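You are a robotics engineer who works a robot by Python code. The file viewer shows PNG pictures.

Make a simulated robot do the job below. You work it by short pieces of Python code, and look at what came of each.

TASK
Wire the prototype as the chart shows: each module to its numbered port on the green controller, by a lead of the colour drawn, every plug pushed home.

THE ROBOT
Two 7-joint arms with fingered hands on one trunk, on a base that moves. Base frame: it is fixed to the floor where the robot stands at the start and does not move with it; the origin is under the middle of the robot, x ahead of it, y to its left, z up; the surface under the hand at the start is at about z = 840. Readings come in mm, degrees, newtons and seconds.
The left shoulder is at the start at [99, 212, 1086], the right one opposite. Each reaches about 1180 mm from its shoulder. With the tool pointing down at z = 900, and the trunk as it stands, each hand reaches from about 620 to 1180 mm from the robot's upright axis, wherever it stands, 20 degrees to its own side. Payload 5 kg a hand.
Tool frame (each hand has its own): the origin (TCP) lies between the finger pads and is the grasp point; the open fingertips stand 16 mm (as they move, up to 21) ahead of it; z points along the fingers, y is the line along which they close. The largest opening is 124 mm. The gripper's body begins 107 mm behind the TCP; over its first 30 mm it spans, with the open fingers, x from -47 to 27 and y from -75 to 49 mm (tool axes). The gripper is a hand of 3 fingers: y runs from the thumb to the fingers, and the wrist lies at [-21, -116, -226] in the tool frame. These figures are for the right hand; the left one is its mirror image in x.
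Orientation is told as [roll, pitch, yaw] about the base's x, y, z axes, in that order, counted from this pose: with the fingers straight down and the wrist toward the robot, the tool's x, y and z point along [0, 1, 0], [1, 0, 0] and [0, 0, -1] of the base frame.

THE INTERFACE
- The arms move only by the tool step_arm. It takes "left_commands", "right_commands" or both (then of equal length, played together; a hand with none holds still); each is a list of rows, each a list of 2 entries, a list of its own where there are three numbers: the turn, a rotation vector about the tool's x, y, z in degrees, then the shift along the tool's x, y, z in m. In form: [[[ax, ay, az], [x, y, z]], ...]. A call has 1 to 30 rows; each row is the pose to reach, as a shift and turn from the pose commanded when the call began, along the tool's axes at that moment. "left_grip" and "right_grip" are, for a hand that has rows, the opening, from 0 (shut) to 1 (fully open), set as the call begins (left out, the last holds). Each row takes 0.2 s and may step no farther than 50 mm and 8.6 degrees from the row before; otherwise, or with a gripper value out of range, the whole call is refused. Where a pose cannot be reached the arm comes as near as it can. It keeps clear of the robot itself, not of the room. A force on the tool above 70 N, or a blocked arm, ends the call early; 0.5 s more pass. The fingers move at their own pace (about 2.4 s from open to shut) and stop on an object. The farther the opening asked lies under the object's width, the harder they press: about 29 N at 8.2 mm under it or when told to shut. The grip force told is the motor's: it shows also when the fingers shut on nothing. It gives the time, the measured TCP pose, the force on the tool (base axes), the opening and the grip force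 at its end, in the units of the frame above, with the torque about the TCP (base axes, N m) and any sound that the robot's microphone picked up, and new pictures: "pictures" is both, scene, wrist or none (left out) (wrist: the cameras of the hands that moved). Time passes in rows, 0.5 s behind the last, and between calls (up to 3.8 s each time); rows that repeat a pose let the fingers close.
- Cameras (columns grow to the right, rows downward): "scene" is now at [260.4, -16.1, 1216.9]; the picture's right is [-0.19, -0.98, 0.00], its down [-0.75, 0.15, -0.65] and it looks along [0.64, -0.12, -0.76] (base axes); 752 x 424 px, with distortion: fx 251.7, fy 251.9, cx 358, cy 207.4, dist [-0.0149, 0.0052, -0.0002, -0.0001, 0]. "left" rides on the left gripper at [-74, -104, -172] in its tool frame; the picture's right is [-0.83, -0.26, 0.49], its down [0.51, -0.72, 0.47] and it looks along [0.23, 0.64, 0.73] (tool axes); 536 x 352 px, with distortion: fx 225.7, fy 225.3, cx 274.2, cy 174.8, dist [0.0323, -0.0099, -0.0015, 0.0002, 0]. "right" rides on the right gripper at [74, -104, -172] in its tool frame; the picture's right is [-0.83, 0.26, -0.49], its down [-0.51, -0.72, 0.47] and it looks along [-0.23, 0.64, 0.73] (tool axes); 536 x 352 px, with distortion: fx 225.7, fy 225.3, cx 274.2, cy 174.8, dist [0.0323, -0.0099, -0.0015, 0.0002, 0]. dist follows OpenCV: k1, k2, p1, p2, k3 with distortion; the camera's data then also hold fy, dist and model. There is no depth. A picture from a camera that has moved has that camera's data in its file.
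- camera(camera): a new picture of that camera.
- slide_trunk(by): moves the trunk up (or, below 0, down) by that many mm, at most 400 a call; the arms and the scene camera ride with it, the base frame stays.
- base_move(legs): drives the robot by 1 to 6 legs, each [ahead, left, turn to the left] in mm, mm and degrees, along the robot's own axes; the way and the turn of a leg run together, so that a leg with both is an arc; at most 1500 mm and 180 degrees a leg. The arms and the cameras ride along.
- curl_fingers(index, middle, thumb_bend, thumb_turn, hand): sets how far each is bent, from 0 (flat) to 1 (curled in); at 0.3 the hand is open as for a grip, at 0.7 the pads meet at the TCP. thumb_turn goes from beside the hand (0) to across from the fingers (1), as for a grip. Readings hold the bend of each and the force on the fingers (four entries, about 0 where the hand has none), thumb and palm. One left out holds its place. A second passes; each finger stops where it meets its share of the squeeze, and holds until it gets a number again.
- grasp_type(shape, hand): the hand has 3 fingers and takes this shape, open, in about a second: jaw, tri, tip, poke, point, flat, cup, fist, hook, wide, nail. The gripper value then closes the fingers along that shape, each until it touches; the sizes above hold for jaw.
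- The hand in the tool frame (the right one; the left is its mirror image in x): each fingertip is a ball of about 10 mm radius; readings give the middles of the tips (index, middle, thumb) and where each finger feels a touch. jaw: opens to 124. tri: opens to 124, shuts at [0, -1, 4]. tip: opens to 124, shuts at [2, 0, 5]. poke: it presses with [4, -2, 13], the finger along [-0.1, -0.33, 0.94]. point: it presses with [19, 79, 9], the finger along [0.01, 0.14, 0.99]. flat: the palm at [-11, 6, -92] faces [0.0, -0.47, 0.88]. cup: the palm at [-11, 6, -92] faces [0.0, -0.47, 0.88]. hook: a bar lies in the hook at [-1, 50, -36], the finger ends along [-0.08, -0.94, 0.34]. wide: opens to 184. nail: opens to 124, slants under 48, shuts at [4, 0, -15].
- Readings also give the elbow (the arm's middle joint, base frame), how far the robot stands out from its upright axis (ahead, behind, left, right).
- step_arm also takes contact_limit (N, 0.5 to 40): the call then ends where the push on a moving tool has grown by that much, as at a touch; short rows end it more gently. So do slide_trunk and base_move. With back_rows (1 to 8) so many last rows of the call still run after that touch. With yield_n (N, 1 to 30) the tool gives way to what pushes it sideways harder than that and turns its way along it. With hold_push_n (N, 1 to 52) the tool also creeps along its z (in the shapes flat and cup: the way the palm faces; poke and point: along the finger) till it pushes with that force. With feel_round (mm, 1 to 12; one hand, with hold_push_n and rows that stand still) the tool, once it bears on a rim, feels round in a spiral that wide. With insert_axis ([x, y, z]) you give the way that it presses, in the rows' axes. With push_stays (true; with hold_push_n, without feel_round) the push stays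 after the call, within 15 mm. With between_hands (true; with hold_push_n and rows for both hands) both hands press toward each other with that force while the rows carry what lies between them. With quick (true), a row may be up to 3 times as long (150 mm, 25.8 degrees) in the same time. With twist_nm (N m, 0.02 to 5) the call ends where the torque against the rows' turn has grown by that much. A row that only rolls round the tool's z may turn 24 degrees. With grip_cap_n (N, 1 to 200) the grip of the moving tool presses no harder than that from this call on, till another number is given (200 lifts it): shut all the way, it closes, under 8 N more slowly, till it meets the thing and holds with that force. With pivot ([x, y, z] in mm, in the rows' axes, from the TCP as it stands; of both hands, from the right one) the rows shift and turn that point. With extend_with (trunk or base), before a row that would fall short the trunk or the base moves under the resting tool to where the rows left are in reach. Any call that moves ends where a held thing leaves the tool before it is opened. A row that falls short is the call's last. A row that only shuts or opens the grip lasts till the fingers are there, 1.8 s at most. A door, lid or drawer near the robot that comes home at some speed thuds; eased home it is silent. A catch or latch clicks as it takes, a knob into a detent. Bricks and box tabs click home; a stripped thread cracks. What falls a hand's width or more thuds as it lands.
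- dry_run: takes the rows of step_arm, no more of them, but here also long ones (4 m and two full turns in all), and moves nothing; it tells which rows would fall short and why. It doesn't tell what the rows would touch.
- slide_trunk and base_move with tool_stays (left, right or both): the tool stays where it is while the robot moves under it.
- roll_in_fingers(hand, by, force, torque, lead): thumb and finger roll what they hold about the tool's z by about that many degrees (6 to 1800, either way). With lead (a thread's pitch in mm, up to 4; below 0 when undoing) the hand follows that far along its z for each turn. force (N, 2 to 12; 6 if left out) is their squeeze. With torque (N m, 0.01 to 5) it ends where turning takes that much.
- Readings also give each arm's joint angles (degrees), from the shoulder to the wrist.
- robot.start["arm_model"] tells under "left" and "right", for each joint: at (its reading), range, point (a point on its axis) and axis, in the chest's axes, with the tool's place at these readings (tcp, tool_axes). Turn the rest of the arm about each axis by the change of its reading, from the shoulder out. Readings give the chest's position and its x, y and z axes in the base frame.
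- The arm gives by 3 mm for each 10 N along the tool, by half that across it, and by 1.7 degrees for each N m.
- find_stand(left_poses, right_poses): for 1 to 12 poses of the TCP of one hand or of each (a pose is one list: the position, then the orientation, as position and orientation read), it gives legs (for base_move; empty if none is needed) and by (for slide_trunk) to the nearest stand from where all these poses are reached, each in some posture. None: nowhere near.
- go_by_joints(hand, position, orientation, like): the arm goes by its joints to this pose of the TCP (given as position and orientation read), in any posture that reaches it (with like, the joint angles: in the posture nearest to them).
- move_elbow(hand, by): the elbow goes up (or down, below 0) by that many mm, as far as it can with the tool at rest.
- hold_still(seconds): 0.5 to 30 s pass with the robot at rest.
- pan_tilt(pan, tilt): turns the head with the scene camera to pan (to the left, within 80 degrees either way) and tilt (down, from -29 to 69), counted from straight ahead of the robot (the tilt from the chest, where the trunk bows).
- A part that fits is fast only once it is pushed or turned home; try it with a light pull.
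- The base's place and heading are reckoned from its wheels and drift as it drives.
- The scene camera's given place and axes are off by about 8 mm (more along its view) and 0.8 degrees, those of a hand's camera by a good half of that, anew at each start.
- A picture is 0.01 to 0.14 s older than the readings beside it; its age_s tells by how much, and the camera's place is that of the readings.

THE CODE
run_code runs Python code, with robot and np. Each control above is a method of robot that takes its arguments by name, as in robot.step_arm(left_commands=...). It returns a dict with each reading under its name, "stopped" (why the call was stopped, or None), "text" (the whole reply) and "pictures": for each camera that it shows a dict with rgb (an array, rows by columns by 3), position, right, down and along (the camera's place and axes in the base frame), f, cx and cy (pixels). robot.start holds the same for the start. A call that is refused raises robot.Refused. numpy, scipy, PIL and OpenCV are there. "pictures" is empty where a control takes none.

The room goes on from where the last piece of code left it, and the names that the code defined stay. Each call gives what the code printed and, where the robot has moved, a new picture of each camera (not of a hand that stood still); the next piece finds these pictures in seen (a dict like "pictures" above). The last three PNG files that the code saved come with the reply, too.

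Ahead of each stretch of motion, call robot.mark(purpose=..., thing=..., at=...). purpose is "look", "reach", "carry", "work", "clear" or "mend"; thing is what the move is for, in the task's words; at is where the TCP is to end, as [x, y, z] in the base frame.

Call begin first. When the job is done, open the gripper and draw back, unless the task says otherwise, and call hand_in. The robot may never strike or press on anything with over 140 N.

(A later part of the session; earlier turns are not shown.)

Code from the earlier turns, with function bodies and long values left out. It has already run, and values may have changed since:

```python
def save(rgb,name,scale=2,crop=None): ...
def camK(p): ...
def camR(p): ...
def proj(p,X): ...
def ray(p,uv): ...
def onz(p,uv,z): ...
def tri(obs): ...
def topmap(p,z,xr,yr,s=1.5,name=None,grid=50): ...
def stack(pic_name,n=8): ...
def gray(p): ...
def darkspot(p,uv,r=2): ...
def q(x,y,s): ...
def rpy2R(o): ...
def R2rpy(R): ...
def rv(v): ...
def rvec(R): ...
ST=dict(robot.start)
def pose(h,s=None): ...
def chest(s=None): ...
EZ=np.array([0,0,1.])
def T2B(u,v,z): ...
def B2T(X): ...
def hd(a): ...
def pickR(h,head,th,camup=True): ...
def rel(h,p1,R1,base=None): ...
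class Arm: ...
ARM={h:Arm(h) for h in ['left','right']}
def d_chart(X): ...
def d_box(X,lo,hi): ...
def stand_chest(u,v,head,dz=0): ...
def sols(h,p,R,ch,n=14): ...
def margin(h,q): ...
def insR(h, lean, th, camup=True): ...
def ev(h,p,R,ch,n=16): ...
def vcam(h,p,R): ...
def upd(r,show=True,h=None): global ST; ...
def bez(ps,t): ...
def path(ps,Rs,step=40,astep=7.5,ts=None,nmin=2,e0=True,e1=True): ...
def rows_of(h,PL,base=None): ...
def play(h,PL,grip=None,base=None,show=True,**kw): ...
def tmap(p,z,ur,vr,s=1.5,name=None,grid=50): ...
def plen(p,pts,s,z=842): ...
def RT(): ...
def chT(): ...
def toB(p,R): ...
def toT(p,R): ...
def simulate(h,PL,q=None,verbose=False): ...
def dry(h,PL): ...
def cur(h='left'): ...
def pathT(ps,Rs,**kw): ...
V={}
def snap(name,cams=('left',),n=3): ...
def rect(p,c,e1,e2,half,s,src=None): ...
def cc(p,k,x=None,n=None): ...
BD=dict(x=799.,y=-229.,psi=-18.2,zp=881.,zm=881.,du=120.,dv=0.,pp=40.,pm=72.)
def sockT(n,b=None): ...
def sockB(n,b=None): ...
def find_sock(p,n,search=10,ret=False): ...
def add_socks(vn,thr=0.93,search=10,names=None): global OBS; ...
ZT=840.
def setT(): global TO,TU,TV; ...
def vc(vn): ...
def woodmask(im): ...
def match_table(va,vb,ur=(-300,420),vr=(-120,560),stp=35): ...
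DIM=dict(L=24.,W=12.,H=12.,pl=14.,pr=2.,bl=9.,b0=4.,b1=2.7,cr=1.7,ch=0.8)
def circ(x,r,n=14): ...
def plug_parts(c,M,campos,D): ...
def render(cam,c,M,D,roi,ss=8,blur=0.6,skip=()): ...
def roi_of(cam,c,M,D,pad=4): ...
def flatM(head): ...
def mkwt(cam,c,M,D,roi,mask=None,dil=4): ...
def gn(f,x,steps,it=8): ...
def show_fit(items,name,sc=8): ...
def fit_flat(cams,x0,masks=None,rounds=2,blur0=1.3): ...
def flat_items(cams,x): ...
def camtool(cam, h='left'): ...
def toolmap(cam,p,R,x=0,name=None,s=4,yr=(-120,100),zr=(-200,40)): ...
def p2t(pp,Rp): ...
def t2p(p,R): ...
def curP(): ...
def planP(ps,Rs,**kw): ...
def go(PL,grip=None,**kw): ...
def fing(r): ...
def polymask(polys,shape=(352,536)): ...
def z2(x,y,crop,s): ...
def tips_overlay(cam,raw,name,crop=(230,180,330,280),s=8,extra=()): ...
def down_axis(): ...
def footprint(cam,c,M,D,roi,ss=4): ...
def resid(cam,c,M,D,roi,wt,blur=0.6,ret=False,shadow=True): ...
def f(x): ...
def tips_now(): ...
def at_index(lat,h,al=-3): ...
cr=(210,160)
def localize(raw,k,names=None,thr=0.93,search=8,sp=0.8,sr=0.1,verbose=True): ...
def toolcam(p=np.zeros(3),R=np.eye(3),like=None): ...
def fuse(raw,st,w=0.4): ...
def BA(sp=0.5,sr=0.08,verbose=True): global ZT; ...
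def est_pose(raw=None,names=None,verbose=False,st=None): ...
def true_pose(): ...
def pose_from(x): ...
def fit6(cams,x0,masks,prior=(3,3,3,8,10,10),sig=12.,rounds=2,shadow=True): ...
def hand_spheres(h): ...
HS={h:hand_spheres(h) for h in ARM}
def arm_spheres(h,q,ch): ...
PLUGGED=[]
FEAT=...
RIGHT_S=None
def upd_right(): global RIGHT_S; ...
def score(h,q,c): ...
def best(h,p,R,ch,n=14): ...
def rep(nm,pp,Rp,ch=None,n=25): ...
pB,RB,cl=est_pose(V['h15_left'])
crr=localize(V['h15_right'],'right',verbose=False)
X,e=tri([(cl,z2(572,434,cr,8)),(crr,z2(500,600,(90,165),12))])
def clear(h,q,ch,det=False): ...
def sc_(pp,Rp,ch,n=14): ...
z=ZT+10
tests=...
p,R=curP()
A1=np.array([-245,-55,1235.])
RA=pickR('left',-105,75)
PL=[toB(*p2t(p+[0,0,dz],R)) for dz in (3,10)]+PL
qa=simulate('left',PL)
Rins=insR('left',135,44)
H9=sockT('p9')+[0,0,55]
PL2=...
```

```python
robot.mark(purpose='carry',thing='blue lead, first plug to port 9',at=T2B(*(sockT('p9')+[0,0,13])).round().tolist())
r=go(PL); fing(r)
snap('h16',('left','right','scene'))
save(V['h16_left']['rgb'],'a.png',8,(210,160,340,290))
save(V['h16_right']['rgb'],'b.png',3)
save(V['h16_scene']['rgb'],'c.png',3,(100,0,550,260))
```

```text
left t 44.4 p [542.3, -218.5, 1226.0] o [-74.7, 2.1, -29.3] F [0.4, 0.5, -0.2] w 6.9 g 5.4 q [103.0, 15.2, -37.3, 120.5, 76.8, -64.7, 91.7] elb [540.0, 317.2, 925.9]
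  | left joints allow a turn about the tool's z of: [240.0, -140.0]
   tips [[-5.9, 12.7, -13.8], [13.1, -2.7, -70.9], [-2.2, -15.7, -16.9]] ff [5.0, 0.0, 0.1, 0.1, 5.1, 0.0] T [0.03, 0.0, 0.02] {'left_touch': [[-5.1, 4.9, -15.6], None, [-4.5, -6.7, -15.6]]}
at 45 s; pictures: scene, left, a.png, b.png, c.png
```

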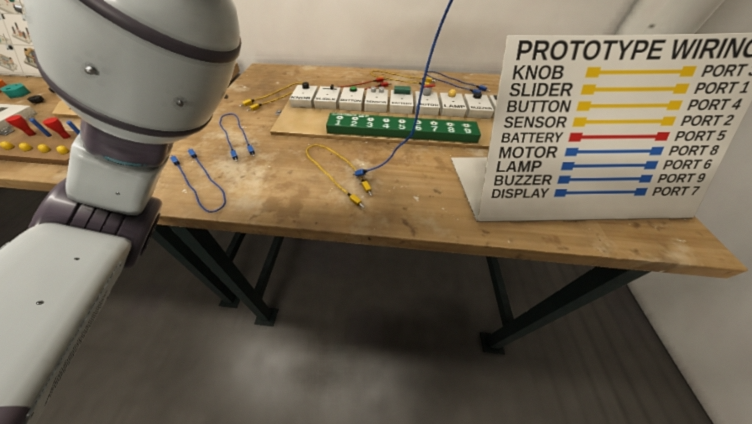

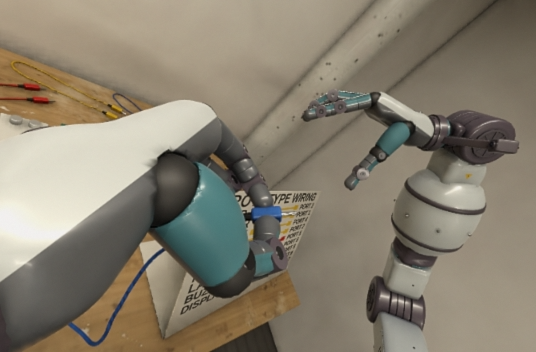

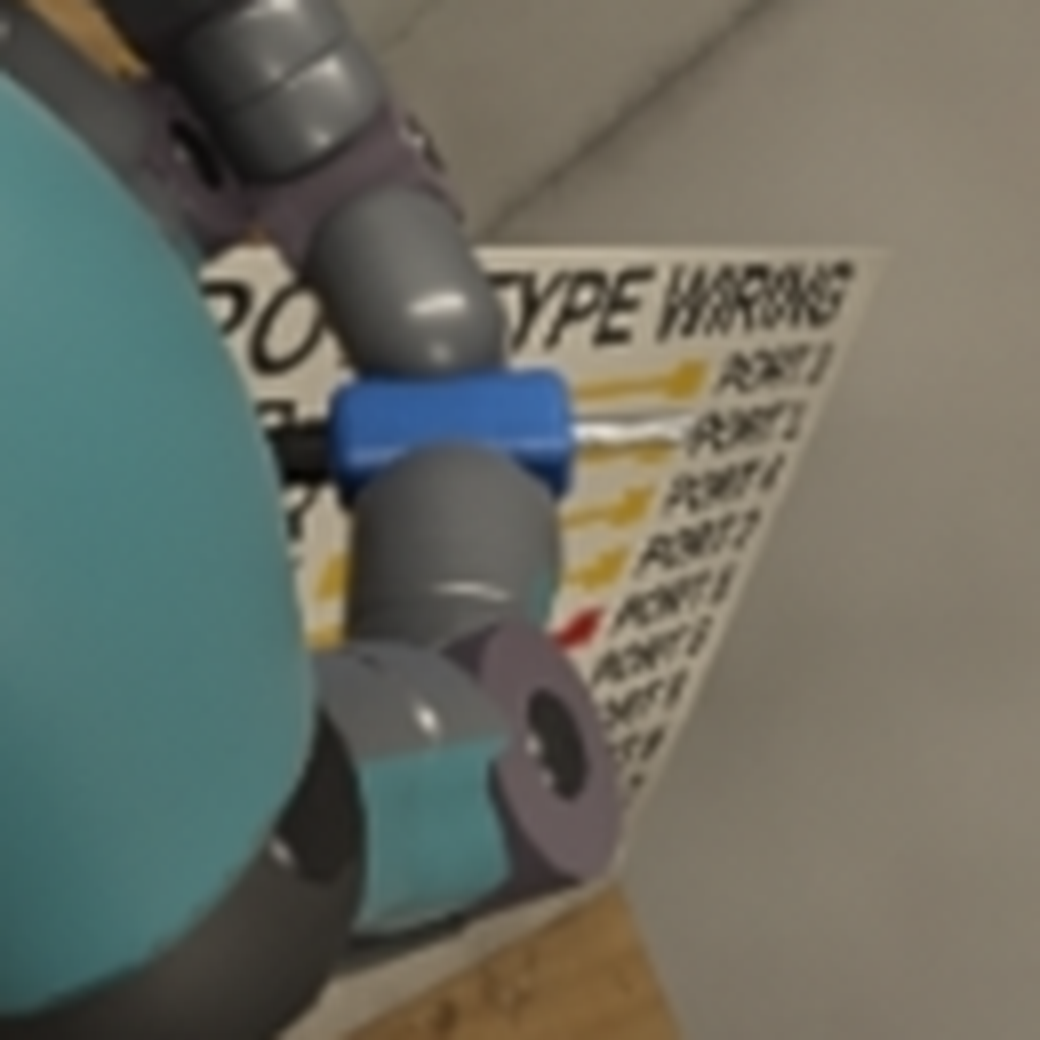

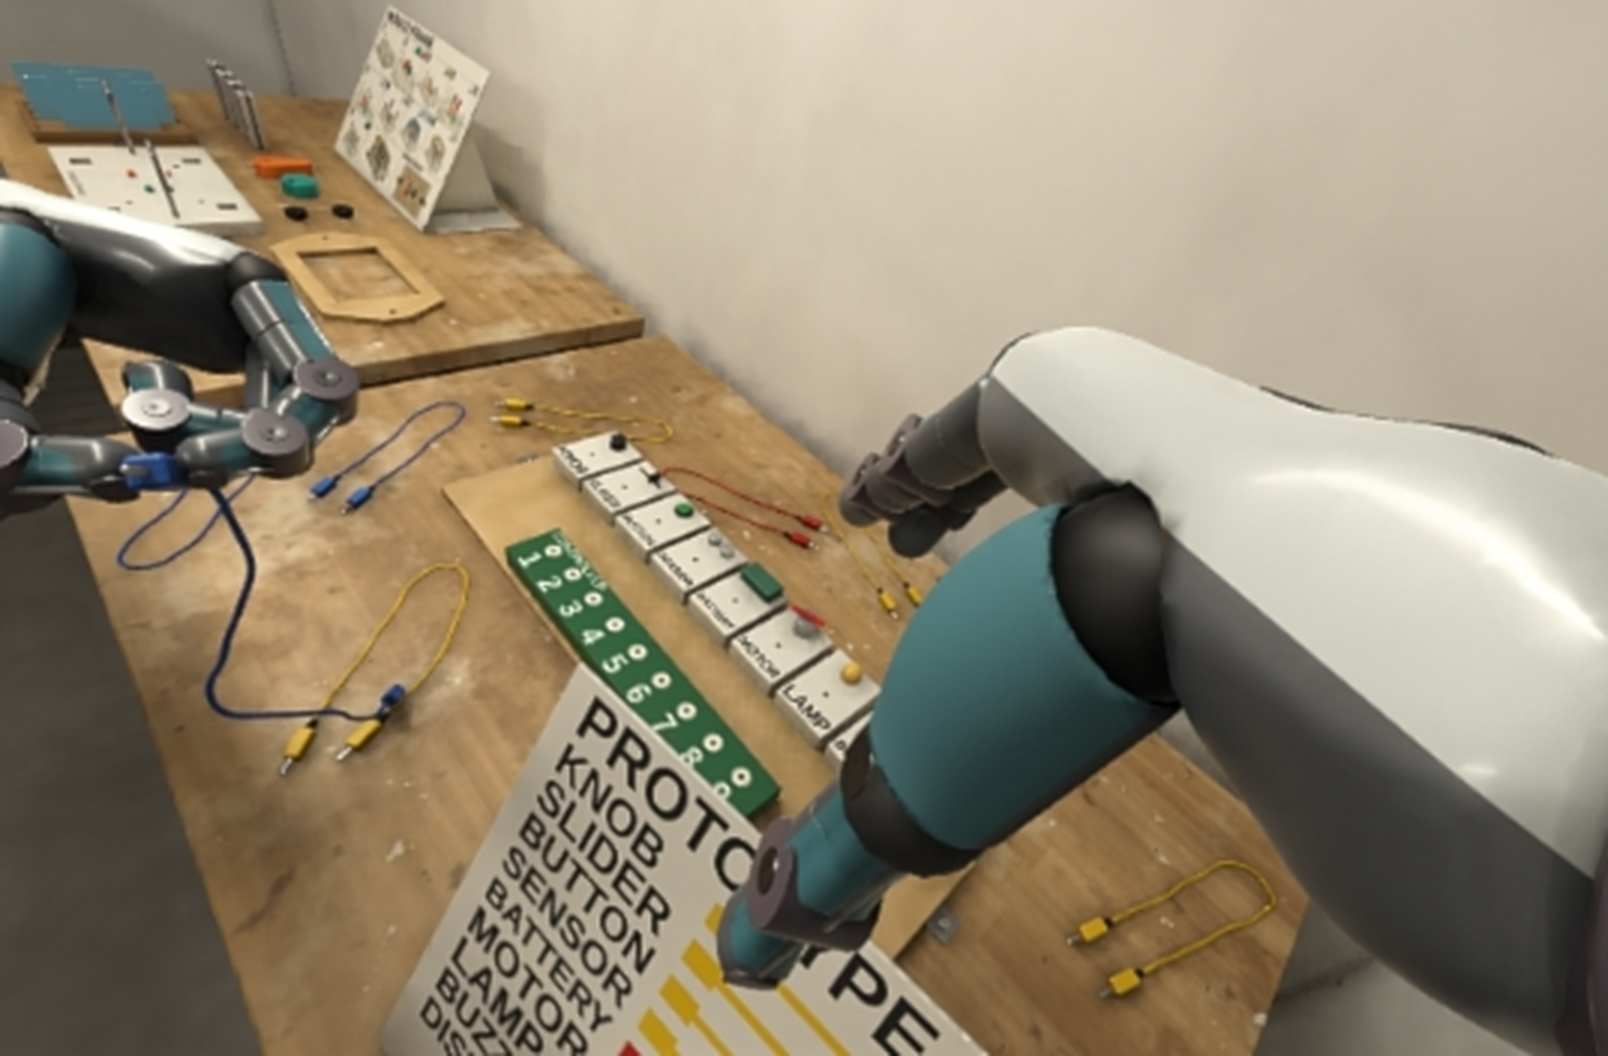

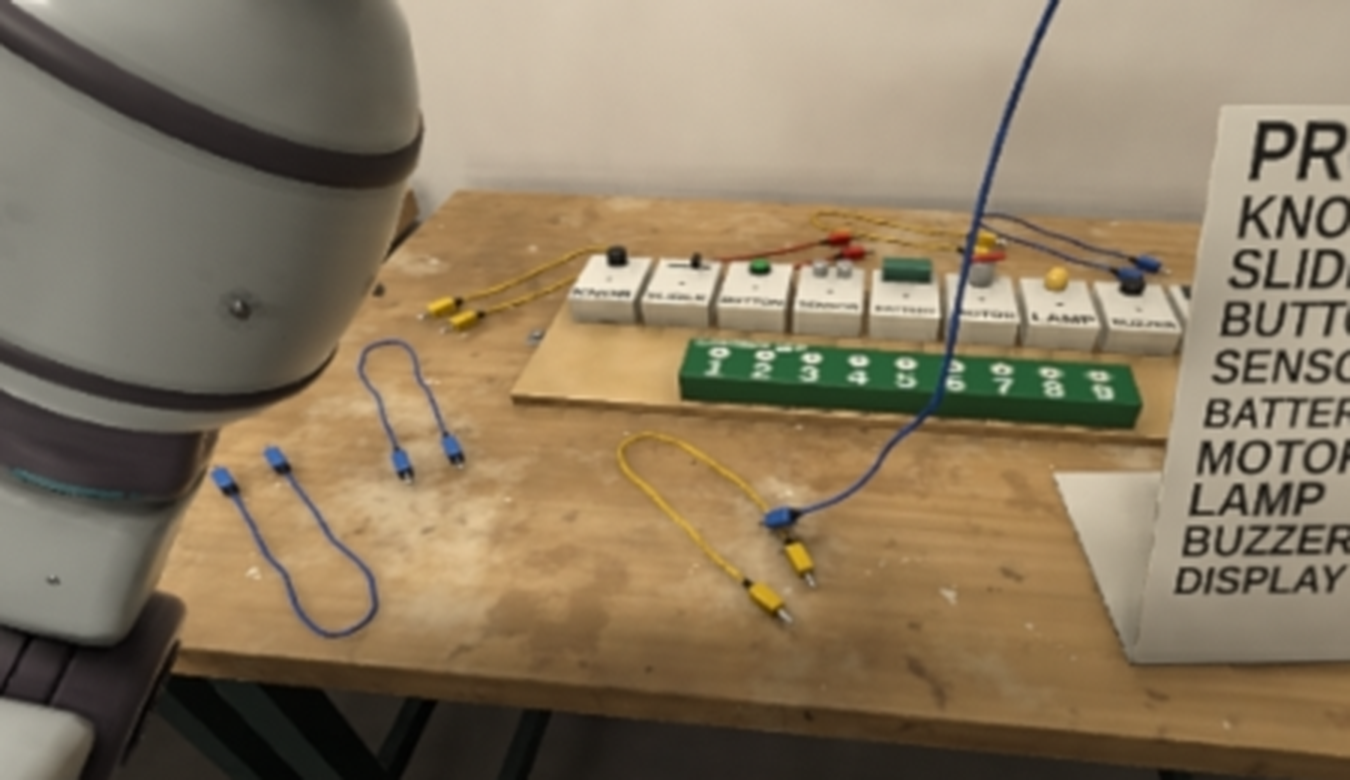

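```python
pB,RB=camtool(fuse(V['h16_left'],ST)); cl=cc(fuse(V['h16_left'],ST),'left'); crr=localize(V['h16_right'],'right',verbose=False)
toolmap(crr,pB,RB,-8,'b.png',9,(-70,70),(-70,30))
save(V['h16_right']['rgb'],'c.png',16,(15,135,85,180))
ta=np.array([-0.70,-0.05,0.71]); 
def hand_plug(x):
    """x: centre (tool), theta, yaw, roll -> centre, axes (tool frame); U grip for theta>0, D grip for theta<0"""
    t=np.radians(x[3]); sg=1 if x[3]>0 else -1; t=abs(t)
    a=np.array([-sg*np.cos(t),0,np.sin(t)]); n=np.array([-sg*np.sin(t),0,-np.cos(t)]); M=np.c_[a,np.cross(n,a),n]
    return np.array(x[:3]),M@rv([0,0,x[4]])@rv([x[5],0,0])
def hp_world(x,p,R): c,M=hand_plug(x); return p+R@c,R@M
x0=[-4,-1.2,-13.5,44,-4,0]
show_fit([(cl,*hp_world(x0,pB,RB),DIM),(crr,*hp_world(x0,pB,RB),DIM)],'a.png')
```

```text
at 45 s; pictures: b.png, c.png, a.png
```

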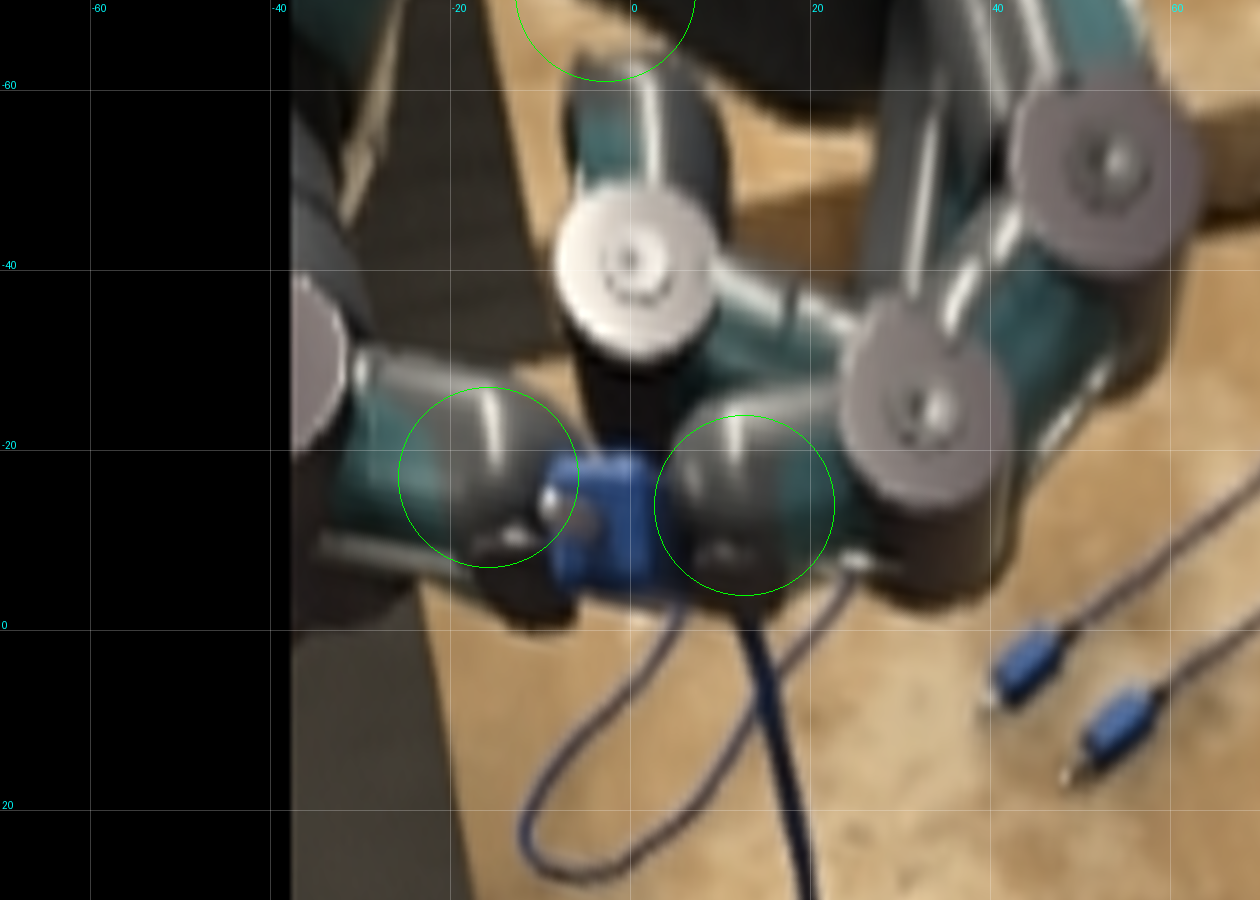

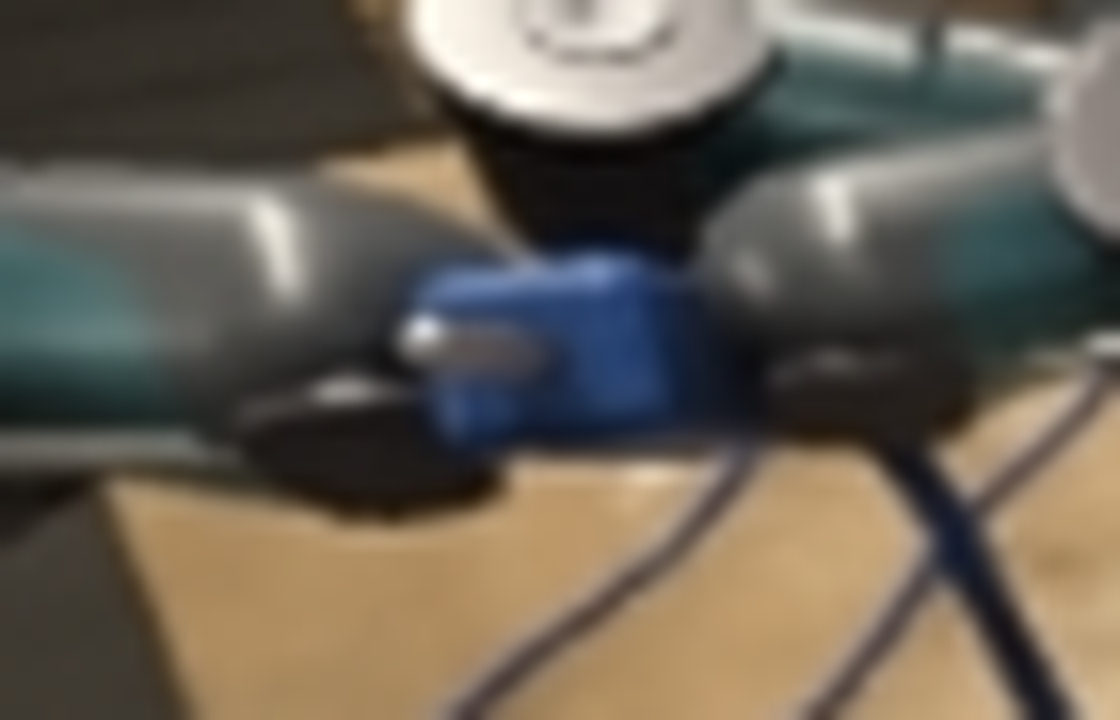

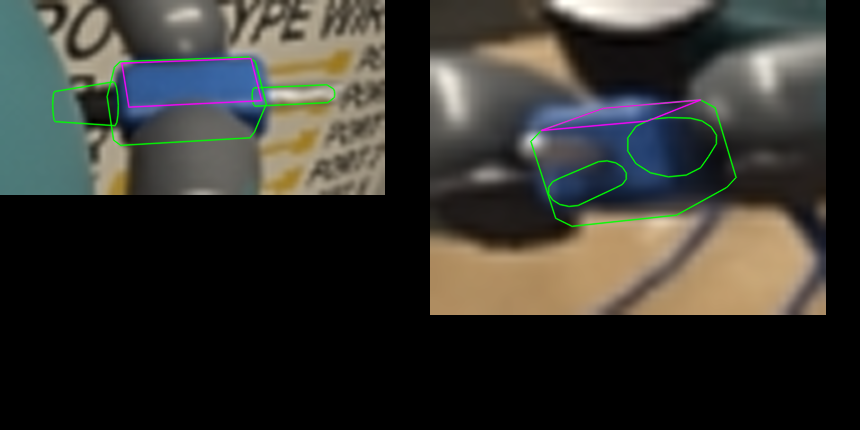

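```python
T_=[]
for nm,a_,b_ in [('tip',(695,429),(418,338)),('base',(570,434),(545,350))]:
    X,e=tri([(cl,z2(*a_,cr,8)),(crr,z2(*b_,(15,135),16))]); T_.append(RB.T@(X-pB)); print(nm,T_[-1].round(1),e)
d=T_[0]-T_[1]; print(np.linalg.norm(d),d/np.linalg.norm(d),np.degrees(np.arctan2(d[2],-d[0])))
# body-only fit by colour in both cameras
def bluealpha(cam):
    I=np.asarray(cam.get('rgbf',cam['rgb']),float); r,g,b=I[...,0],I[...,1],I[...,2]
    return np.clip(((b-np.maximum(r,g*0.95))/(b+25)-0.05)/0.3,0,1)
save(np.dstack([bluealpha(cl)*255]*3),'b.png',8,(230,190,310,240)); save(np.dstack([bluealpha(crr)*255]*3),'c.png',12,(25,140,85,175))
for x in [[-5.5,-1.5,-15.5,35,-2,0]]:
    show_fit([(cl,*hp_world(x,pB,RB),DIM),(crr,*hp_world(x,pB,RB),DIM),(cc(toolcam(like=V['h15_left']),'left'),*hand_plug(x),DIM)],'a.png')
    c_,M_=hand_plug(x); print(c_+27.4*M_[:,0],c_+12.6*M_[:,0])
```

```text
tip [-26.8  -5.5   1.6] [array([-0.4, -1. ]), array([-1.1,  0.5])]
base [-15.4  -2.6  -5.6] [array([-0.3, -1. ]), array([-1. ,  0.5])]
13.763492286687436 [-0.82684585 -0.21008659  0.5217179 ] 32.25084380942905
[-27.93109327  -2.45624621   0.2064206 ] [-15.81502829  -1.93973366  -8.27733943]
at 45 s; pictures: b.png, c.png, a.png
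```

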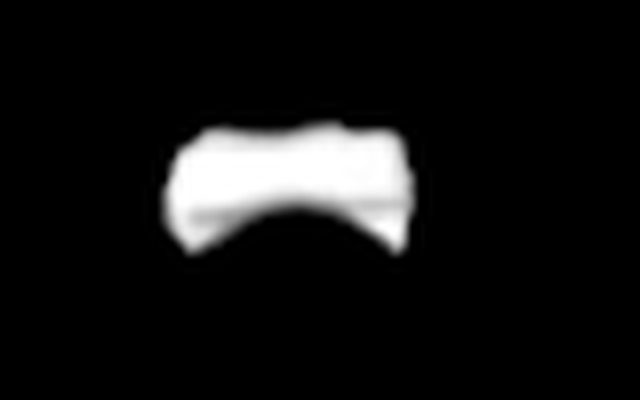

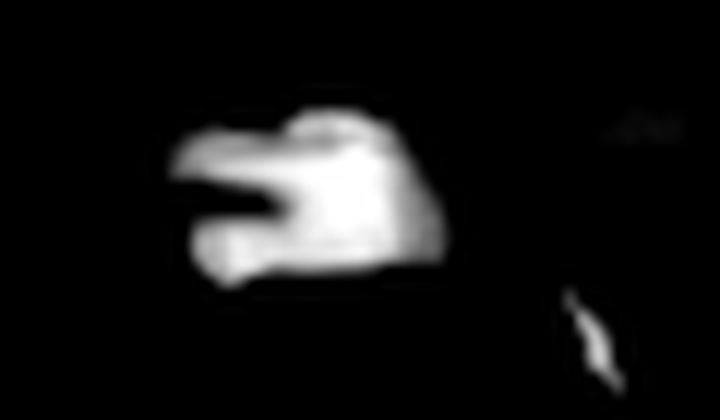

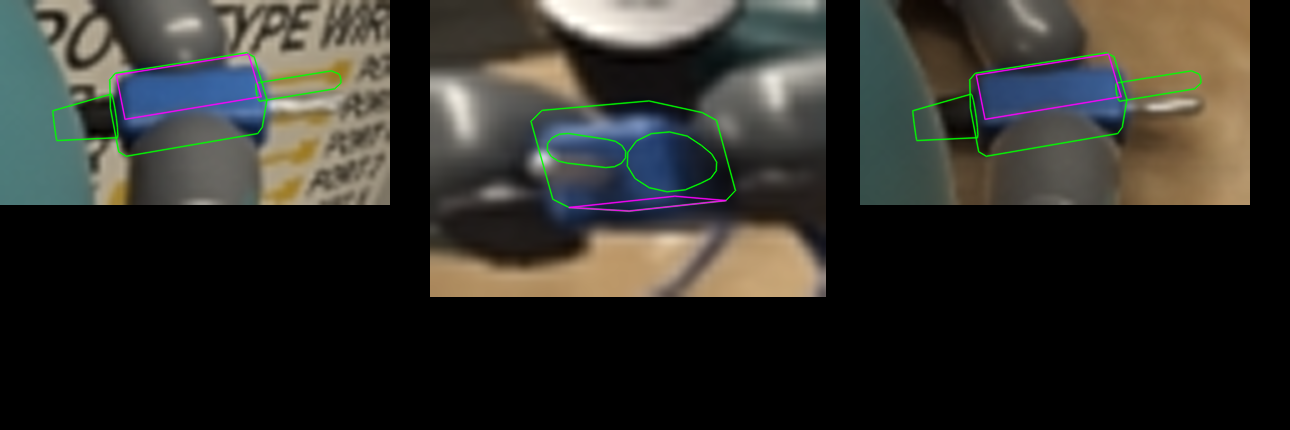

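```python
MK_U=polymask([[z2(*a_,cr,8) for a_ in [(0,0),(275,380),(268,430),(280,500),(345,505),(365,470),(410,442),(455,434),(505,445),(545,478),(565,520),(600,640),(600,900),(0,900)]],
               [z2(*a_,cr,8) for a_ in [(200,100),(480,180),(512,330),(500,368),(440,382),(370,376),(330,370),(200,280)]]])
def fit_hand(cl,p,R,x0,mask,others=(),prior=(2,0.8,2,8,2.5,4),rounds=2,sig=10.):
    x=np.r_[x0,np.zeros(3*len(others))].astype(float); xp=x.copy(); pr=np.r_[prior,[1.0]*(3*len(others))]
    cams=[cl]+[o[0] for o in others]; masks=[mask]+[o[1] for o in others]
    def poses(x):
        c,M=hp_world(x[:6],p,R); return [(c,M)]+[(c+x[6+3*i:9+3*i],M) for i in range(len(others))]
    for rd in range(rounds):
        ps=poses(x); rois=[roi_of(cam,*ps[i],DIM,6) for i,cam in enumerate(cams)]; wts=[mkwt(cam,*ps[i],DIM,rois[i],masks[i],3 if rd==0 else 2) for i,cam in enumerate(cams)]
        def f(x):
            ps=poses(x); return np.concatenate([resid(cam,*ps[i],DIM,rois[i],wts[i],1.0 if rd==0 else 0.6,shadow=False) for i,cam in enumerate(cams)]+[(x-xp)/pr*sig*4])
        x,r=gn(f,x,[.3,.3,.3,1,1,2]+[.3]*(3*len(others)))
    return x,[(cam,*poses(x)[i],DIM) for i,cam in enumerate(cams)]
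cl15=cc(toolcam(pB,RB,like=V['h15_left']),'left')
for use in [(),((crr,None),)]:
    x,it=fit_hand(cl15,pB,RB,[-5.1,-1.0,-13.5,34,-10,0],MK_U,use,prior=(2,1,2,8,5,6)); c_,M_=hand_plug(x); print(x.round(1),'tip',(c_+27.4*M_[:,0]).round(1),'a',M_[:,0].round(3))
    if not use: it0=it
show_fit(it0+it,'a.png')
```

```text
[ -4.8  -1.  -12.4  35.1  -8.5   4.6] tip [-27.   -5.    3.2] a [-0.81  -0.147  0.568]
[ -4.8  -1.2 -12.   34.2  -9.4  -7.6   1.7   0.5   1. ] tip [-27.2  -5.6   3.2] a [-0.816 -0.163  0.555]
at 45 s; pictures: a.png
```

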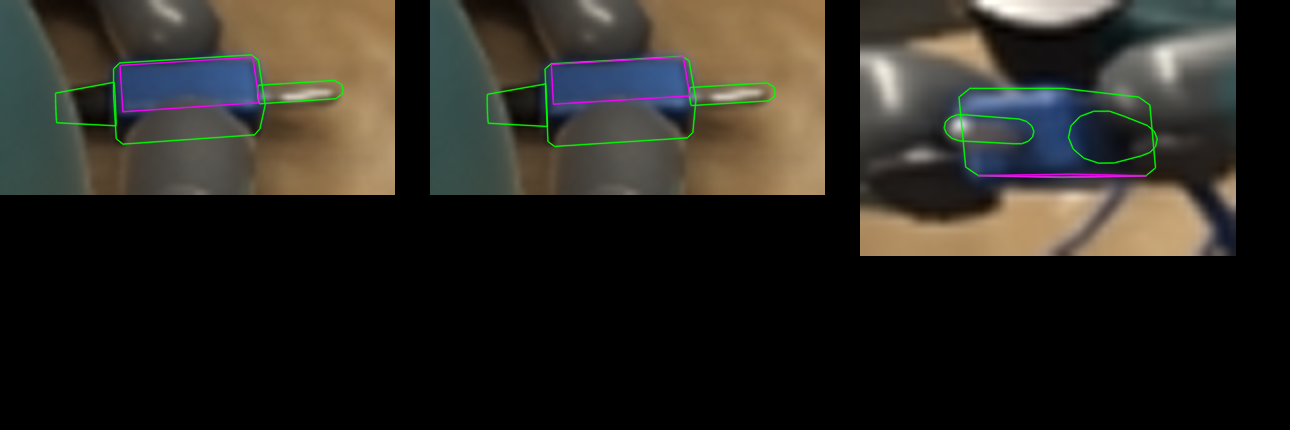

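```python
HP=x[:6].copy()
def ins_pose(sock,lean,h,hp=None,off=(0,0)):
    """tool pose (table frame) with the pin tip h above the socket"""
    c_,M_=hand_plug(HP if hp is None else hp); n=hd(lean); a=-EZ; Mw=np.c_[a,np.cross(n,a),n]
    R=Mw@M_.T; return sockT(sock)+[off[0],off[1],h]-R@(c_+27.4*M_[:,0]),R
def elbow_sim(by,q=None):
    ch=chT(); q=np.array(ST['left_joint angles'] if q is None else q,float); p,R,P,A=ARM['left'].fk(q,ch); z0=P[3][2]
    for i in range(200):
        pp,RR,P,A=ARM['left'].fk(q,ch); J=np.r_[np.cross(A,pp-P).T/300,A.T]; nvec=np.linalg.svd(J)[2][-1]
        dz=np.cross(A[:3],P[3]-P[:3])[:,2]@nvec[:3]; rem=z0+by-P[3][2]
        if abs(rem)<3 or abs(dz)<10: break
        q=q+np.degrees(nvec*np.sign(dz*rem)*0.02); q,e=ARM['left'].ik(p,R,ch,q,5)
    return q
for l in [120,135]:
    pi_,Ri=ins_pose('p9',l,-15); b=best('left',pi_,Ri,chT(),25); print(l,b[1].round(),{k:int(v) for k,v in b[2].items()})
pH,RH=ins_pose('p9',130,22); pHp,RHp=t2p(pH,RH); print(pHp)
p,R=curP()
PL2=planP([p,[-235,-75,1300],[-110,-100,1245],[70,-115,1160],[70,-150,1010],pHp+[5,0,25],pHp],[R,pickR('left',-112,68),pickR('left',-125,55),pickR('left',-190,0),RHp,RHp],ts=[0,.25,.5,.72,.93,1],step=38)
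for by in [0,120]:
    q_=elbow_sim(by); print(by,q_.round()); simulate('left',PL2,q_,by>0)
dry('left',PL2)
```

```text
120 [112. -10. -68.  42. -48.  85.  37.] {'chart': 115, 'table': 46, 'wall': 332, 'boxes': 3, 'feat': 70, 'self': 304, 'rarm': 292}
135 [123.   1. -95.  61. -21.  55.  37.] {'chart': 100, 'table': 46, 'wall': 388, 'boxes': 1, 'feat': 107, 'self': 300, 'rarm': 286}
[  -0.99008181 -157.55835391  931.51397136]
0 [103.  15. -37. 120.  77. -65.  92.]
n 32 q_end [ 115.   -2.  -74.   56.  137.  -69. -134.] elbowT [-336.  298. 1006.] err 0.4016 margin 0 {'chart': 83, 'table': 51, 'wall': 296, 'boxes': 38, 'feat': 105, 'self': 221, 'rarm': 95}
120 [119.  29. -57. 120.  85. -44.  96.]
0 [-245.  -74. 1243.] [121.  27. -56. 118.  87. -45.  94.] 0.0 {'chart': 171, 'table': 147, 'wall': 620, 'boxes': 384, 'feat': 465, 'self': 241, 'rarm': 189}
1 [-223.  -87. 1269.] [124.  24. -56. 112.  93. -47.  88.] 0.0 {'chart': 179, 'table': 169, 'wall': 595, 'boxes': 377, 'feat': 468, 'self': 263, 'rarm': 163}
2 [-188.  -98. 1268.] [124.  20. -56. 105.  97. -49.  79.] 0.0 {'chart': 168, 'table': 176, 'wall': 557, 'boxes': 358, 'feat': 446, 'self': 289, 'rarm': 133}
3 [-154. -104. 1253.] [123.  17. -57.  99.  99. -51.  72.] 0.0 {'chart': 151, 'table': 176, 'wall': 521, 'boxes': 336, 'feat': 414, 'self': 303, 'rarm': 111}
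4 [-120. -109. 1237.] [123.  14. -57.  92. 102. -53.  63.] 0.0 {'chart': 136, 'table': 171, 'wall': 484, 'boxes': 315, 'feat': 383, 'self': 311, 'rarm': 97}
5 [ -86. -113. 1221.] [122.  11. -57.  85. 104. -56.  55.] 0.0 {'chart': 125, 'table': 165, 'wall': 448, 'boxes': 297, 'feat': 352, 'self': 313, 'rarm': 95}
6 [ -52. -116. 1205.] [122.   7. -57.  77. 106. -59.  46.] 0.0 {'chart': 118, 'table': 163, 'wall': 412, 'boxes': 283, 'feat': 322, 'self': 308, 'rarm': 103}
7 [ -18. -119. 1188.] [123.   3. -57.  68. 108. -63.  38.] 0.0001 {'chart': 121, 'table': 164, 'wall': 376, 'boxes': 269, 'feat': 294, 'self': 302, 'rarm': 118}
8 [  14. -122. 1168.] [124.  -1. -57.  58. 109. -66.  30.] 0.0001 {'chart': 131, 'table': 168, 'wall': 342, 'boxes': 254, 'feat': 266, 'self': 294, 'rarm': 141}
9 [  41. -127. 1142.] [125.  -5. -57.  48. 110. -69.  21.] 0.0002 {'chart': 143, 'table': 173, 'wall': 314, 'boxes': 239, 'feat': 235, 'self': 285, 'rarm': 163}
10 [  51. -129. 1128.] [126.  -9. -56.  40. 111. -73.   9.] 0.0001 {'chart': 149, 'table': 183, 'wall': 304, 'boxes': 238, 'feat': 224, 'self': 276, 'rarm': 176}
11 [  57. -131. 1115.] [128. -13. -55.  31. 112. -77.  -2.] 0.0003 {'chart': 155, 'table': 197, 'wall': 299, 'boxes': 237, 'feat': 216, 'self': 263, 'rarm': 187}
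12 [  62. -133. 1101.] [131. -18. -54.  18. 112. -81. -15.] 0.0002 {'chart': 160, 'table': 220, 'wall': 296, 'boxes': 223, 'feat': 207, 'self': 241, 'rarm': 195}
13 [  66. -135. 1086.] [130. -18. -55.  21. 111. -82. -21.] 0.0505 {'chart': 155, 'table': 211, 'wall': 299, 'boxes': 205, 'feat': 195, 'self': 245, 'rarm': 190}
14 [  68. -138. 1072.] [129. -18. -55.  22. 110. -83. -27.] 0.1698 {'chart': 158, 'table': 206, 'wall': 299, 'boxes': 190, 'feat': 182, 'self': 247, 'rarm': 191}
15 [  68. -140. 1057.] [129. -17. -56.  22. 109. -85. -34.] 0.2124 {'chart': 165, 'table': 204, 'wall': 298, 'boxes': 175, 'feat': 169, 'self': 248, 'rarm': 195}
16 [  68. -143. 1043.] [129. -17. -58.  22. 109. -86. -41.] 0.2558 {'chart': 173, 'table': 204, 'wall': 298, 'boxes': 163, 'feat': 157, 'self': 248, 'rarm': 194}
17 [  68. -145. 1030.] [129. -18. -59.  22. 108. -86. -47.] 0.3 {'chart': 179, 'table': 205, 'wall': 298, 'boxes': 152, 'feat': 148, 'self': 247, 'rarm': 192}
18 [  66. -147. 1018.] [130. -18. -61.  22. 108. -87. -54.] 0.3452 {'chart': 172, 'table': 206, 'wall': 300, 'boxes': 144, 'feat': 140, 'self': 245, 'rarm': 188}
19 [  65. -149. 1008.] [130. -20. -62.  22. 107. -88. -60.] 0.3915 {'chart': 157, 'table': 208, 'wall': 304, 'boxes': 136, 'feat': 134, 'self': 240, 'rarm': 177}
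20 [  62. -151.  998.] [136. -23. -90.  18. 134. -83. -71.] 0.0526 {'chart': 138, 'table': 218, 'wall': 312, 'boxes': 128, 'feat': 126, 'self': 221, 'rarm': 164}
21 [  59. -154.  989.] [135. -23. -90.  18. 136. -82. -79.] 0.0161 {'chart': 135, 'table': 210, 'wall': 310, 'boxes': 118, 'feat': 115, 'self': 222, 'rarm': 167}
22 [  54. -157.  981.] [133. -18. -89.  28. 136. -77. -83.] 0.0001 {'chart': 129, 'table': 203, 'wall': 315, 'boxes': 108, 'feat': 108, 'self': 242, 'rarm': 169}
23 [  49. -159.  974.] [132. -14. -87.  37. 136. -73. -87.] 0.0 {'chart': 116, 'table': 194, 'wall': 326, 'boxes': 100, 'feat': 105, 'self': 258, 'rarm': 171}
24 [  42. -162.  969.] [130. -10. -85.  43. 136. -69. -93.] 0.0002 {'chart': 104, 'table': 184, 'wall': 336, 'boxes': 93, 'feat': 105, 'self': 270, 'rarm': 175}
25 [  35. -164.  964.] [128.  -8. -84.  48. 136. -67. -99.] 0.0001 {'chart': 94, 'table': 174, 'wall': 345, 'boxes': 85, 'feat': 105, 'self': 278, 'rarm': 182}
26 [  29. -166.  960.] [ 125.   -6.  -81.   51.  136.  -66. -106.] 0.0001 {'chart': 87, 'table': 164, 'wall': 351, 'boxes': 78, 'feat': 105, 'self': 285, 'rarm': 191}
27 [  24. -167.  955.] [ 123.   -4.  -79.   53.  136.  -66. -113.] 0.0001 {'chart': 84, 'table': 149, 'wall': 356, 'boxes': 71, 'feat': 106, 'self': 291, 'rarm': 202}
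28 [  19. -169.  951.] [ 120.   -4.  -77.   54.  137.  -67. -121.] 0.0001 {'chart': 83, 'table': 128, 'wall': 359, 'boxes': 65, 'feat': 106, 'self': 297, 'rarm': 215}
29 [  15. -170.  946.] [ 118.   -3.  -75.   55.  137.  -69. -129.] 0.0 {'chart': 84, 'table': 107, 'wall': 359, 'boxes': 60, 'feat': 107, 'self': 302, 'rarm': 230}
30 [  10. -171.  939.] [ 116.   -3.  -74.   55.  137.  -69. -134.] 0.0 {'chart': 85, 'table': 93, 'wall': 361, 'boxes': 51, 'feat': 107, 'self': 306, 'rarm': 242}
31 [   5. -172.  926.] [ 115.   -2.  -74.   56.  137.  -69. -134.] 0.0 {'chart': 87, 'table': 83, 'wall': 366, 'boxes': 38, 'feat': 107, 'self': 309, 'rarm': 254}
n 32 q_end [ 115.   -2.  -74.   56.  137.  -69. -134.] elbowT [-336.  298. 1006.] err 0.3915 margin 0 {'chart': 83, 'table': 83, 'wall': 296, 'boxes': 38, 'feat': 105, 'self': 221, 'rarm': 95}
dry: left hand would fall short: row 13, 14, 15, 16, 17, 18, 19, 20, 21, 22 (row 13: joint 2 at its end (1 is at the shoulder); short by 10.0 mm and 5.0 degrees; another posture of the arm reaches the last pose; with extend_with the robot looks for a place from which the rows are in reach)
at 45 s; pictures: scene
```

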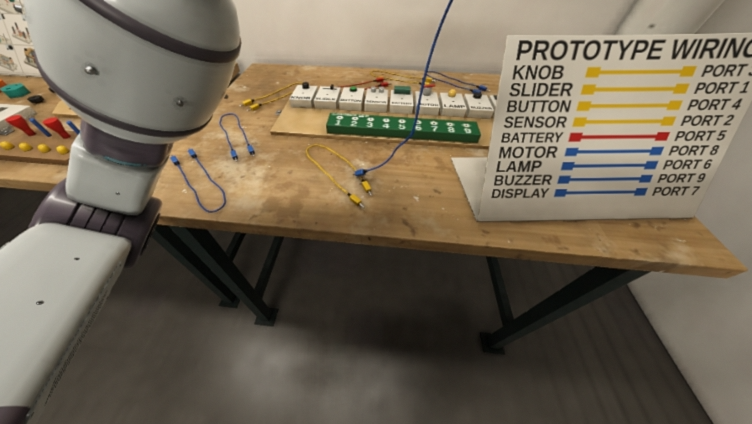

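```python
PL2=planP([p,[-238,-70,1305],[-120,-72,1265],[25,-80,1190],[-5,-115,1040],pHp+[0,8,35],pHp],[R,pickR('left',-108,70),pickR('left',-115,60),pickR('left',-180,5),RHp,RHp],ts=[0,.25,.5,.72,.93,1],step=42,astep=8.2)
q_=elbow_sim(120); simulate('left',PL2,q_); dry('left',PL2)
```

```text
n 30 q_end [ 104.   -9.  -50.   56.  110.  -80. -126.] elbowT [-349.  249.  930.] err 0.0 margin 12 {'chart': 63, 'table': -1, 'wall': 345, 'boxes': 38, 'feat': 107, 'self': 240, 'rarm': 121}
dry: every row is in reach
at 45 s; pictures: scene
```

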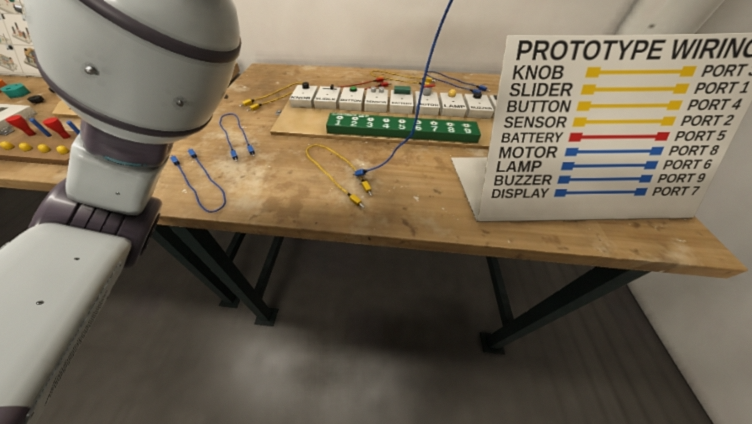

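```python
for by in [180,230,280]:
    q_=elbow_sim(by); print(by,q_.round()); simulate('left',PL2,q_)
```

```text
180 [127.  33. -66. 120.  89. -35.  97.]
n 30 q_end [ 105.   -8.  -53.   56.  113.  -79. -126.] elbowT [-347.  256.  937.] err 0.0 margin 13 {'chart': 63, 'table': 6, 'wall': 345, 'boxes': 38, 'feat': 107, 'self': 240, 'rarm': 121}
230 [135.  35. -75. 120.  92. -27.  96.]
n 30 q_end [ 106.   -7.  -55.   56.  115.  -78. -127.] elbowT [-346.  262.  944.] err 0.0001 margin 14 {'chart': 63, 'table': 14, 'wall': 345, 'boxes': 38, 'feat': 107, 'self': 241, 'rarm': 121}
280 [143.  36. -84. 121.  97. -20.  95.]
n 30 q_end [ 107.   -6.  -57.   56.  117.  -77. -128.] elbowT [-345.  267.  949.] err 0.0003 margin 14 {'chart': 63, 'table': 20, 'wall': 346, 'boxes': 38, 'feat': 107, 'self': 241, 'rarm': 121}
at 45 s; pictures: none, as the robot has not moved
```

```python
pH,RH=ins_pose('p9',132,60); pHp,RHp=t2p(pH,RH)
PL2=planP([p,[-238,-70,1305],[-120,-72,1265],[25,-80,1190],[-5,-115,1050],pHp],[R,pickR('left',-108,70),pickR('left',-115,60),pickR('left',-175,10),RHp],ts=[0,.3,.58,.8,1],step=42,astep=8.2)
q_=simulate('left',PL2,None,True); dry('left',PL2)
```

```text
0 [-246.  -73. 1245.] [105.  14. -37. 119.  78. -66.  92.] 0.0 {'chart': 174, 'table': 52, 'wall': 621, 'boxes': 280, 'feat': 460, 'self': 237, 'rarm': 191}
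1 [-223.  -81. 1277.] [110.  12. -37. 112.  81. -67.  89.] 0.0 {'chart': 189, 'table': 82, 'wall': 598, 'boxes': 273, 'feat': 447, 'self': 258, 'rarm': 170}
2 [-184.  -84. 1277.] [111.  10. -38. 106.  83. -67.  82.] 0.0 {'chart': 181, 'table': 90, 'wall': 557, 'boxes': 266, 'feat': 435, 'self': 284, 'rarm': 146}
3 [-146.  -85. 1263.] [112.   9. -39.  99.  84. -67.  75.] 0.0 {'chart': 165, 'table': 88, 'wall': 517, 'boxes': 258, 'feat': 418, 'self': 304, 'rarm': 129}
4 [-109.  -86. 1246.] [113.   7. -40.  93.  87. -68.  67.] 0.0 {'chart': 152, 'table': 90, 'wall': 478, 'boxes': 252, 'feat': 385, 'self': 314, 'rarm': 121}
5 [ -72.  -87. 1228.] [113.   5. -41.  85.  88. -69.  59.] 0.0 {'chart': 143, 'table': 94, 'wall': 440, 'boxes': 246, 'feat': 352, 'self': 319, 'rarm': 123}
6 [ -37.  -89. 1208.] [114.   2. -42.  78.  90. -70.  51.] 0.0 {'chart': 137, 'table': 99, 'wall': 402, 'boxes': 242, 'feat': 320, 'self': 315, 'rarm': 132}
7 [ -11.  -91. 1186.] [115.   0. -42.  71.  91. -71.  43.] 0.0 {'chart': 133, 'table': 104, 'wall': 375, 'boxes': 236, 'feat': 292, 'self': 310, 'rarm': 144}
8 [  -5.  -92. 1176.] [117.  -2. -42.  66.  93. -74.  32.] 0.0 {'chart': 133, 'table': 116, 'wall': 365, 'boxes': 238, 'feat': 284, 'self': 304, 'rarm': 148}
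9 [ 1.000e+00 -9.300e+01  1.166e+03] [119.  -4. -42.  60.  95. -77.  21.] 0.0 {'chart': 133, 'table': 129, 'wall': 359, 'boxes': 238, 'feat': 277, 'self': 298, 'rarm': 151}
10 [   5.  -94. 1155.] [121.  -6. -43.  55.  96. -81.  12.] 0.0 {'chart': 133, 'table': 143, 'wall': 355, 'boxes': 239, 'feat': 269, 'self': 292, 'rarm': 153}
11 [   8.  -95. 1144.] [122.  -8. -43.  50.  97. -84.   2.] 0.0 {'chart': 133, 'table': 157, 'wall': 353, 'boxes': 242, 'feat': 262, 'self': 286, 'rarm': 153}
12 [  10.  -97. 1132.] [124. -10. -44.  46.  97. -86.  -7.] 0.0 {'chart': 133, 'table': 170, 'wall': 343, 'boxes': 246, 'feat': 254, 'self': 279, 'rarm': 150}
13 [  10.  -98. 1119.] [125. -11. -45.  42.  97. -89. -15.] 0.0 {'chart': 132, 'table': 181, 'wall': 337, 'boxes': 244, 'feat': 245, 'self': 273, 'rarm': 145}
14 [  10. -100. 1107.] [127. -13. -46.  40.  96. -91. -23.] 0.0 {'chart': 130, 'table': 189, 'wall': 335, 'boxes': 232, 'feat': 236, 'self': 268, 'rarm': 138}
15 [   8. -103. 1094.] [127. -14. -48.  39.  95. -92. -30.] 0.0 {'chart': 126, 'table': 194, 'wall': 335, 'boxes': 221, 'feat': 227, 'self': 264, 'rarm': 131}
16 [   7. -106. 1081.] [128. -15. -49.  39.  94. -94. -37.] 0.0 {'chart': 122, 'table': 197, 'wall': 338, 'boxes': 209, 'feat': 219, 'self': 261, 'rarm': 122}
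17 [   6. -110. 1069.] [126. -14. -50.  42.  93. -92. -42.] 0.0 {'chart': 117, 'table': 183, 'wall': 345, 'boxes': 197, 'feat': 211, 'self': 267, 'rarm': 117}
18 [   6. -115. 1058.] [123. -12. -49.  48.  93. -90. -47.] 0.0001 {'chart': 107, 'table': 159, 'wall': 353, 'boxes': 184, 'feat': 201, 'self': 276, 'rarm': 116}
19 [   6. -120. 1048.] [120. -11. -48.  52.  93. -87. -53.] 0.0 {'chart': 99, 'table': 136, 'wall': 360, 'boxes': 171, 'feat': 190, 'self': 284, 'rarm': 118}
20 [   6. -125. 1038.] [117. -10. -47.  55.  94. -85. -60.] 0.0 {'chart': 87, 'table': 114, 'wall': 366, 'boxes': 158, 'feat': 180, 'self': 292, 'rarm': 122}
21 [   6. -131. 1027.] [115. -10. -46.  58.  94. -84. -67.] 0.0 {'chart': 77, 'table': 93, 'wall': 371, 'boxes': 146, 'feat': 169, 'self': 298, 'rarm': 130}
22 [   6. -137. 1017.] [112.  -9. -46.  59.  95. -83. -75.] 0.0 {'chart': 69, 'table': 72, 'wall': 374, 'boxes': 134, 'feat': 159, 'self': 305, 'rarm': 140}
23 [   6. -143. 1007.] [110.  -9. -45.  61.  96. -82. -83.] 0.0 {'chart': 60, 'table': 52, 'wall': 376, 'boxes': 122, 'feat': 150, 'self': 310, 'rarm': 152}
24 [   6. -150.  996.] [108.  -9. -44.  61.  97. -81. -92.] 0.0 {'chart': 55, 'table': 34, 'wall': 376, 'boxes': 110, 'feat': 141, 'self': 316, 'rarm': 166}
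25 [   6. -157.  986.] [ 106.  -10.  -43.   61.   98.  -82. -101.] 0.0 {'chart': 55, 'table': 17, 'wall': 375, 'boxes': 99, 'feat': 133, 'self': 320, 'rarm': 182}
26 [   6. -164.  975.] [ 104.  -10.  -42.   60.   99.  -82. -110.] 0.0 {'chart': 60, 'table': 3, 'wall': 372, 'boxes': 88, 'feat': 127, 'self': 323, 'rarm': 199}
27 [   6. -169.  968.] [ 103.  -11.  -41.   60.  100.  -83. -117.] 0.0 {'chart': 65, 'table': -4, 'wall': 370, 'boxes': 80, 'feat': 123, 'self': 325, 'rarm': 212}
28 [   6. -171.  964.] [ 102.  -11.  -41.   59.  101.  -84. -120.] 0.0 {'chart': 68, 'table': -8, 'wall': 368, 'boxes': 76, 'feat': 121, 'self': 325, 'rarm': 218}
n 29 q_end [ 102.  -11.  -41.   59.  101.  -84. -120.] elbowT [-350.  229.  924.] err 0.0001 margin 8 {'chart': 55, 'table': -8, 'wall': 335, 'boxes': 76, 'feat': 121, 'self': 237, 'rarm': 116}
dry: every row is in reach
at 45 s; pictures: scene
```

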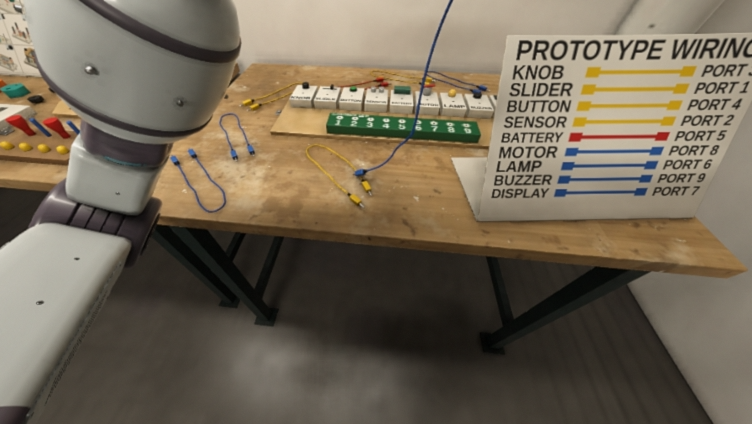

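```python
PL2=planP([p,[-238,-70,1305],[-130,-72,1270],[-10,-80,1185]],[R,pickR('left',-108,70),pickR('left',-118,55)],ts=[0,.4,1],step=32)
simulate('left',PL2)
r=go(PL2,grip=0,grip_cap_n=18); fing(r)
r=upd(robot.slide_trunk(by=100,tool_stays='left')); print({k:r[k] for k in ['chest position','chest axes','trunk travel left (down, up)']})
upd_right()
snap('h17',('left','right','scene'))
print(V['h17_scene']['position'])
save(V['h17_left']['rgb'],'a.png',8,(210,160,340,290))
save(V['h17_scene']['rgb'],'c.png',3,(100,0,550,300))
```

```text
n 11 q_end [116.   0. -43.  70.  91. -73.  40.] elbowT [-340.  331. 1029.] err 0.0 margin 23 {'chart': 124, 'table': 50, 'wall': 376, 'boxes': 239, 'feat': 282, 'self': 235, 'rarm': 118}
left t 47.4 p [759.3, -311.5, 1172.7] o [-55.3, 1.1, -41.9] F [-0.1, 0.1, -1.3] w 5.8 g 7.6 q [118.1, 2.2, -47.6, 70.4, 95.0, -70.3, 40.1] elb [578.7, 205.7, 1042.5]
  | left joints allow a turn about the tool's z of: [90.0, -100.0]
   tips [[-5.9, 12.7, -13.8], [13.1, -2.7, -70.9], [-2.6, -15.6, -17.3]] ff [8.5, 0.0, 0.1, 0.1, 8.4, 0.0] T [0.02, 0.02, 0.02] {'left_touch': [[-5.5, 4.5, -15.3], None, [-3.0, -7.3, -15.6]]}
left t 49.6 p [759.8, -311.9, 1172.2] o [-55.4, 1.1, -41.9] F [-0.1, 1.7, 0.0] w 5.9 g 8.0 q [107.3, 3.9, -51.2, 71.1, 95.0, -65.9, 35.0] elb [554.5, 215.6, 1085.2]
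right t 49.6 p [601.3, -451.1, 1362.0] o [20.3, -10.1, 14.9] F [0.5, -0.2, 0.0] w 123.7 g 0.0 q [105.2, 69.2, -16.0, 98.6, -80.0, 98.5, -158.4] elb [262.2, -656.6, 1163.7]
{'chest position': [65.6, 0.4, 1190.2], 'chest axes': [[0.8547, 0.0, -0.5192], [0.0, 1.0, 0.0], [0.5192, 0.0, 0.8547]], 'trunk travel left (down, up)': [-375.0, 189.0]}
[ 236.   -16.1 1316.8]
at 50 s; pictures: scene, right, left, a.png, c.png
```

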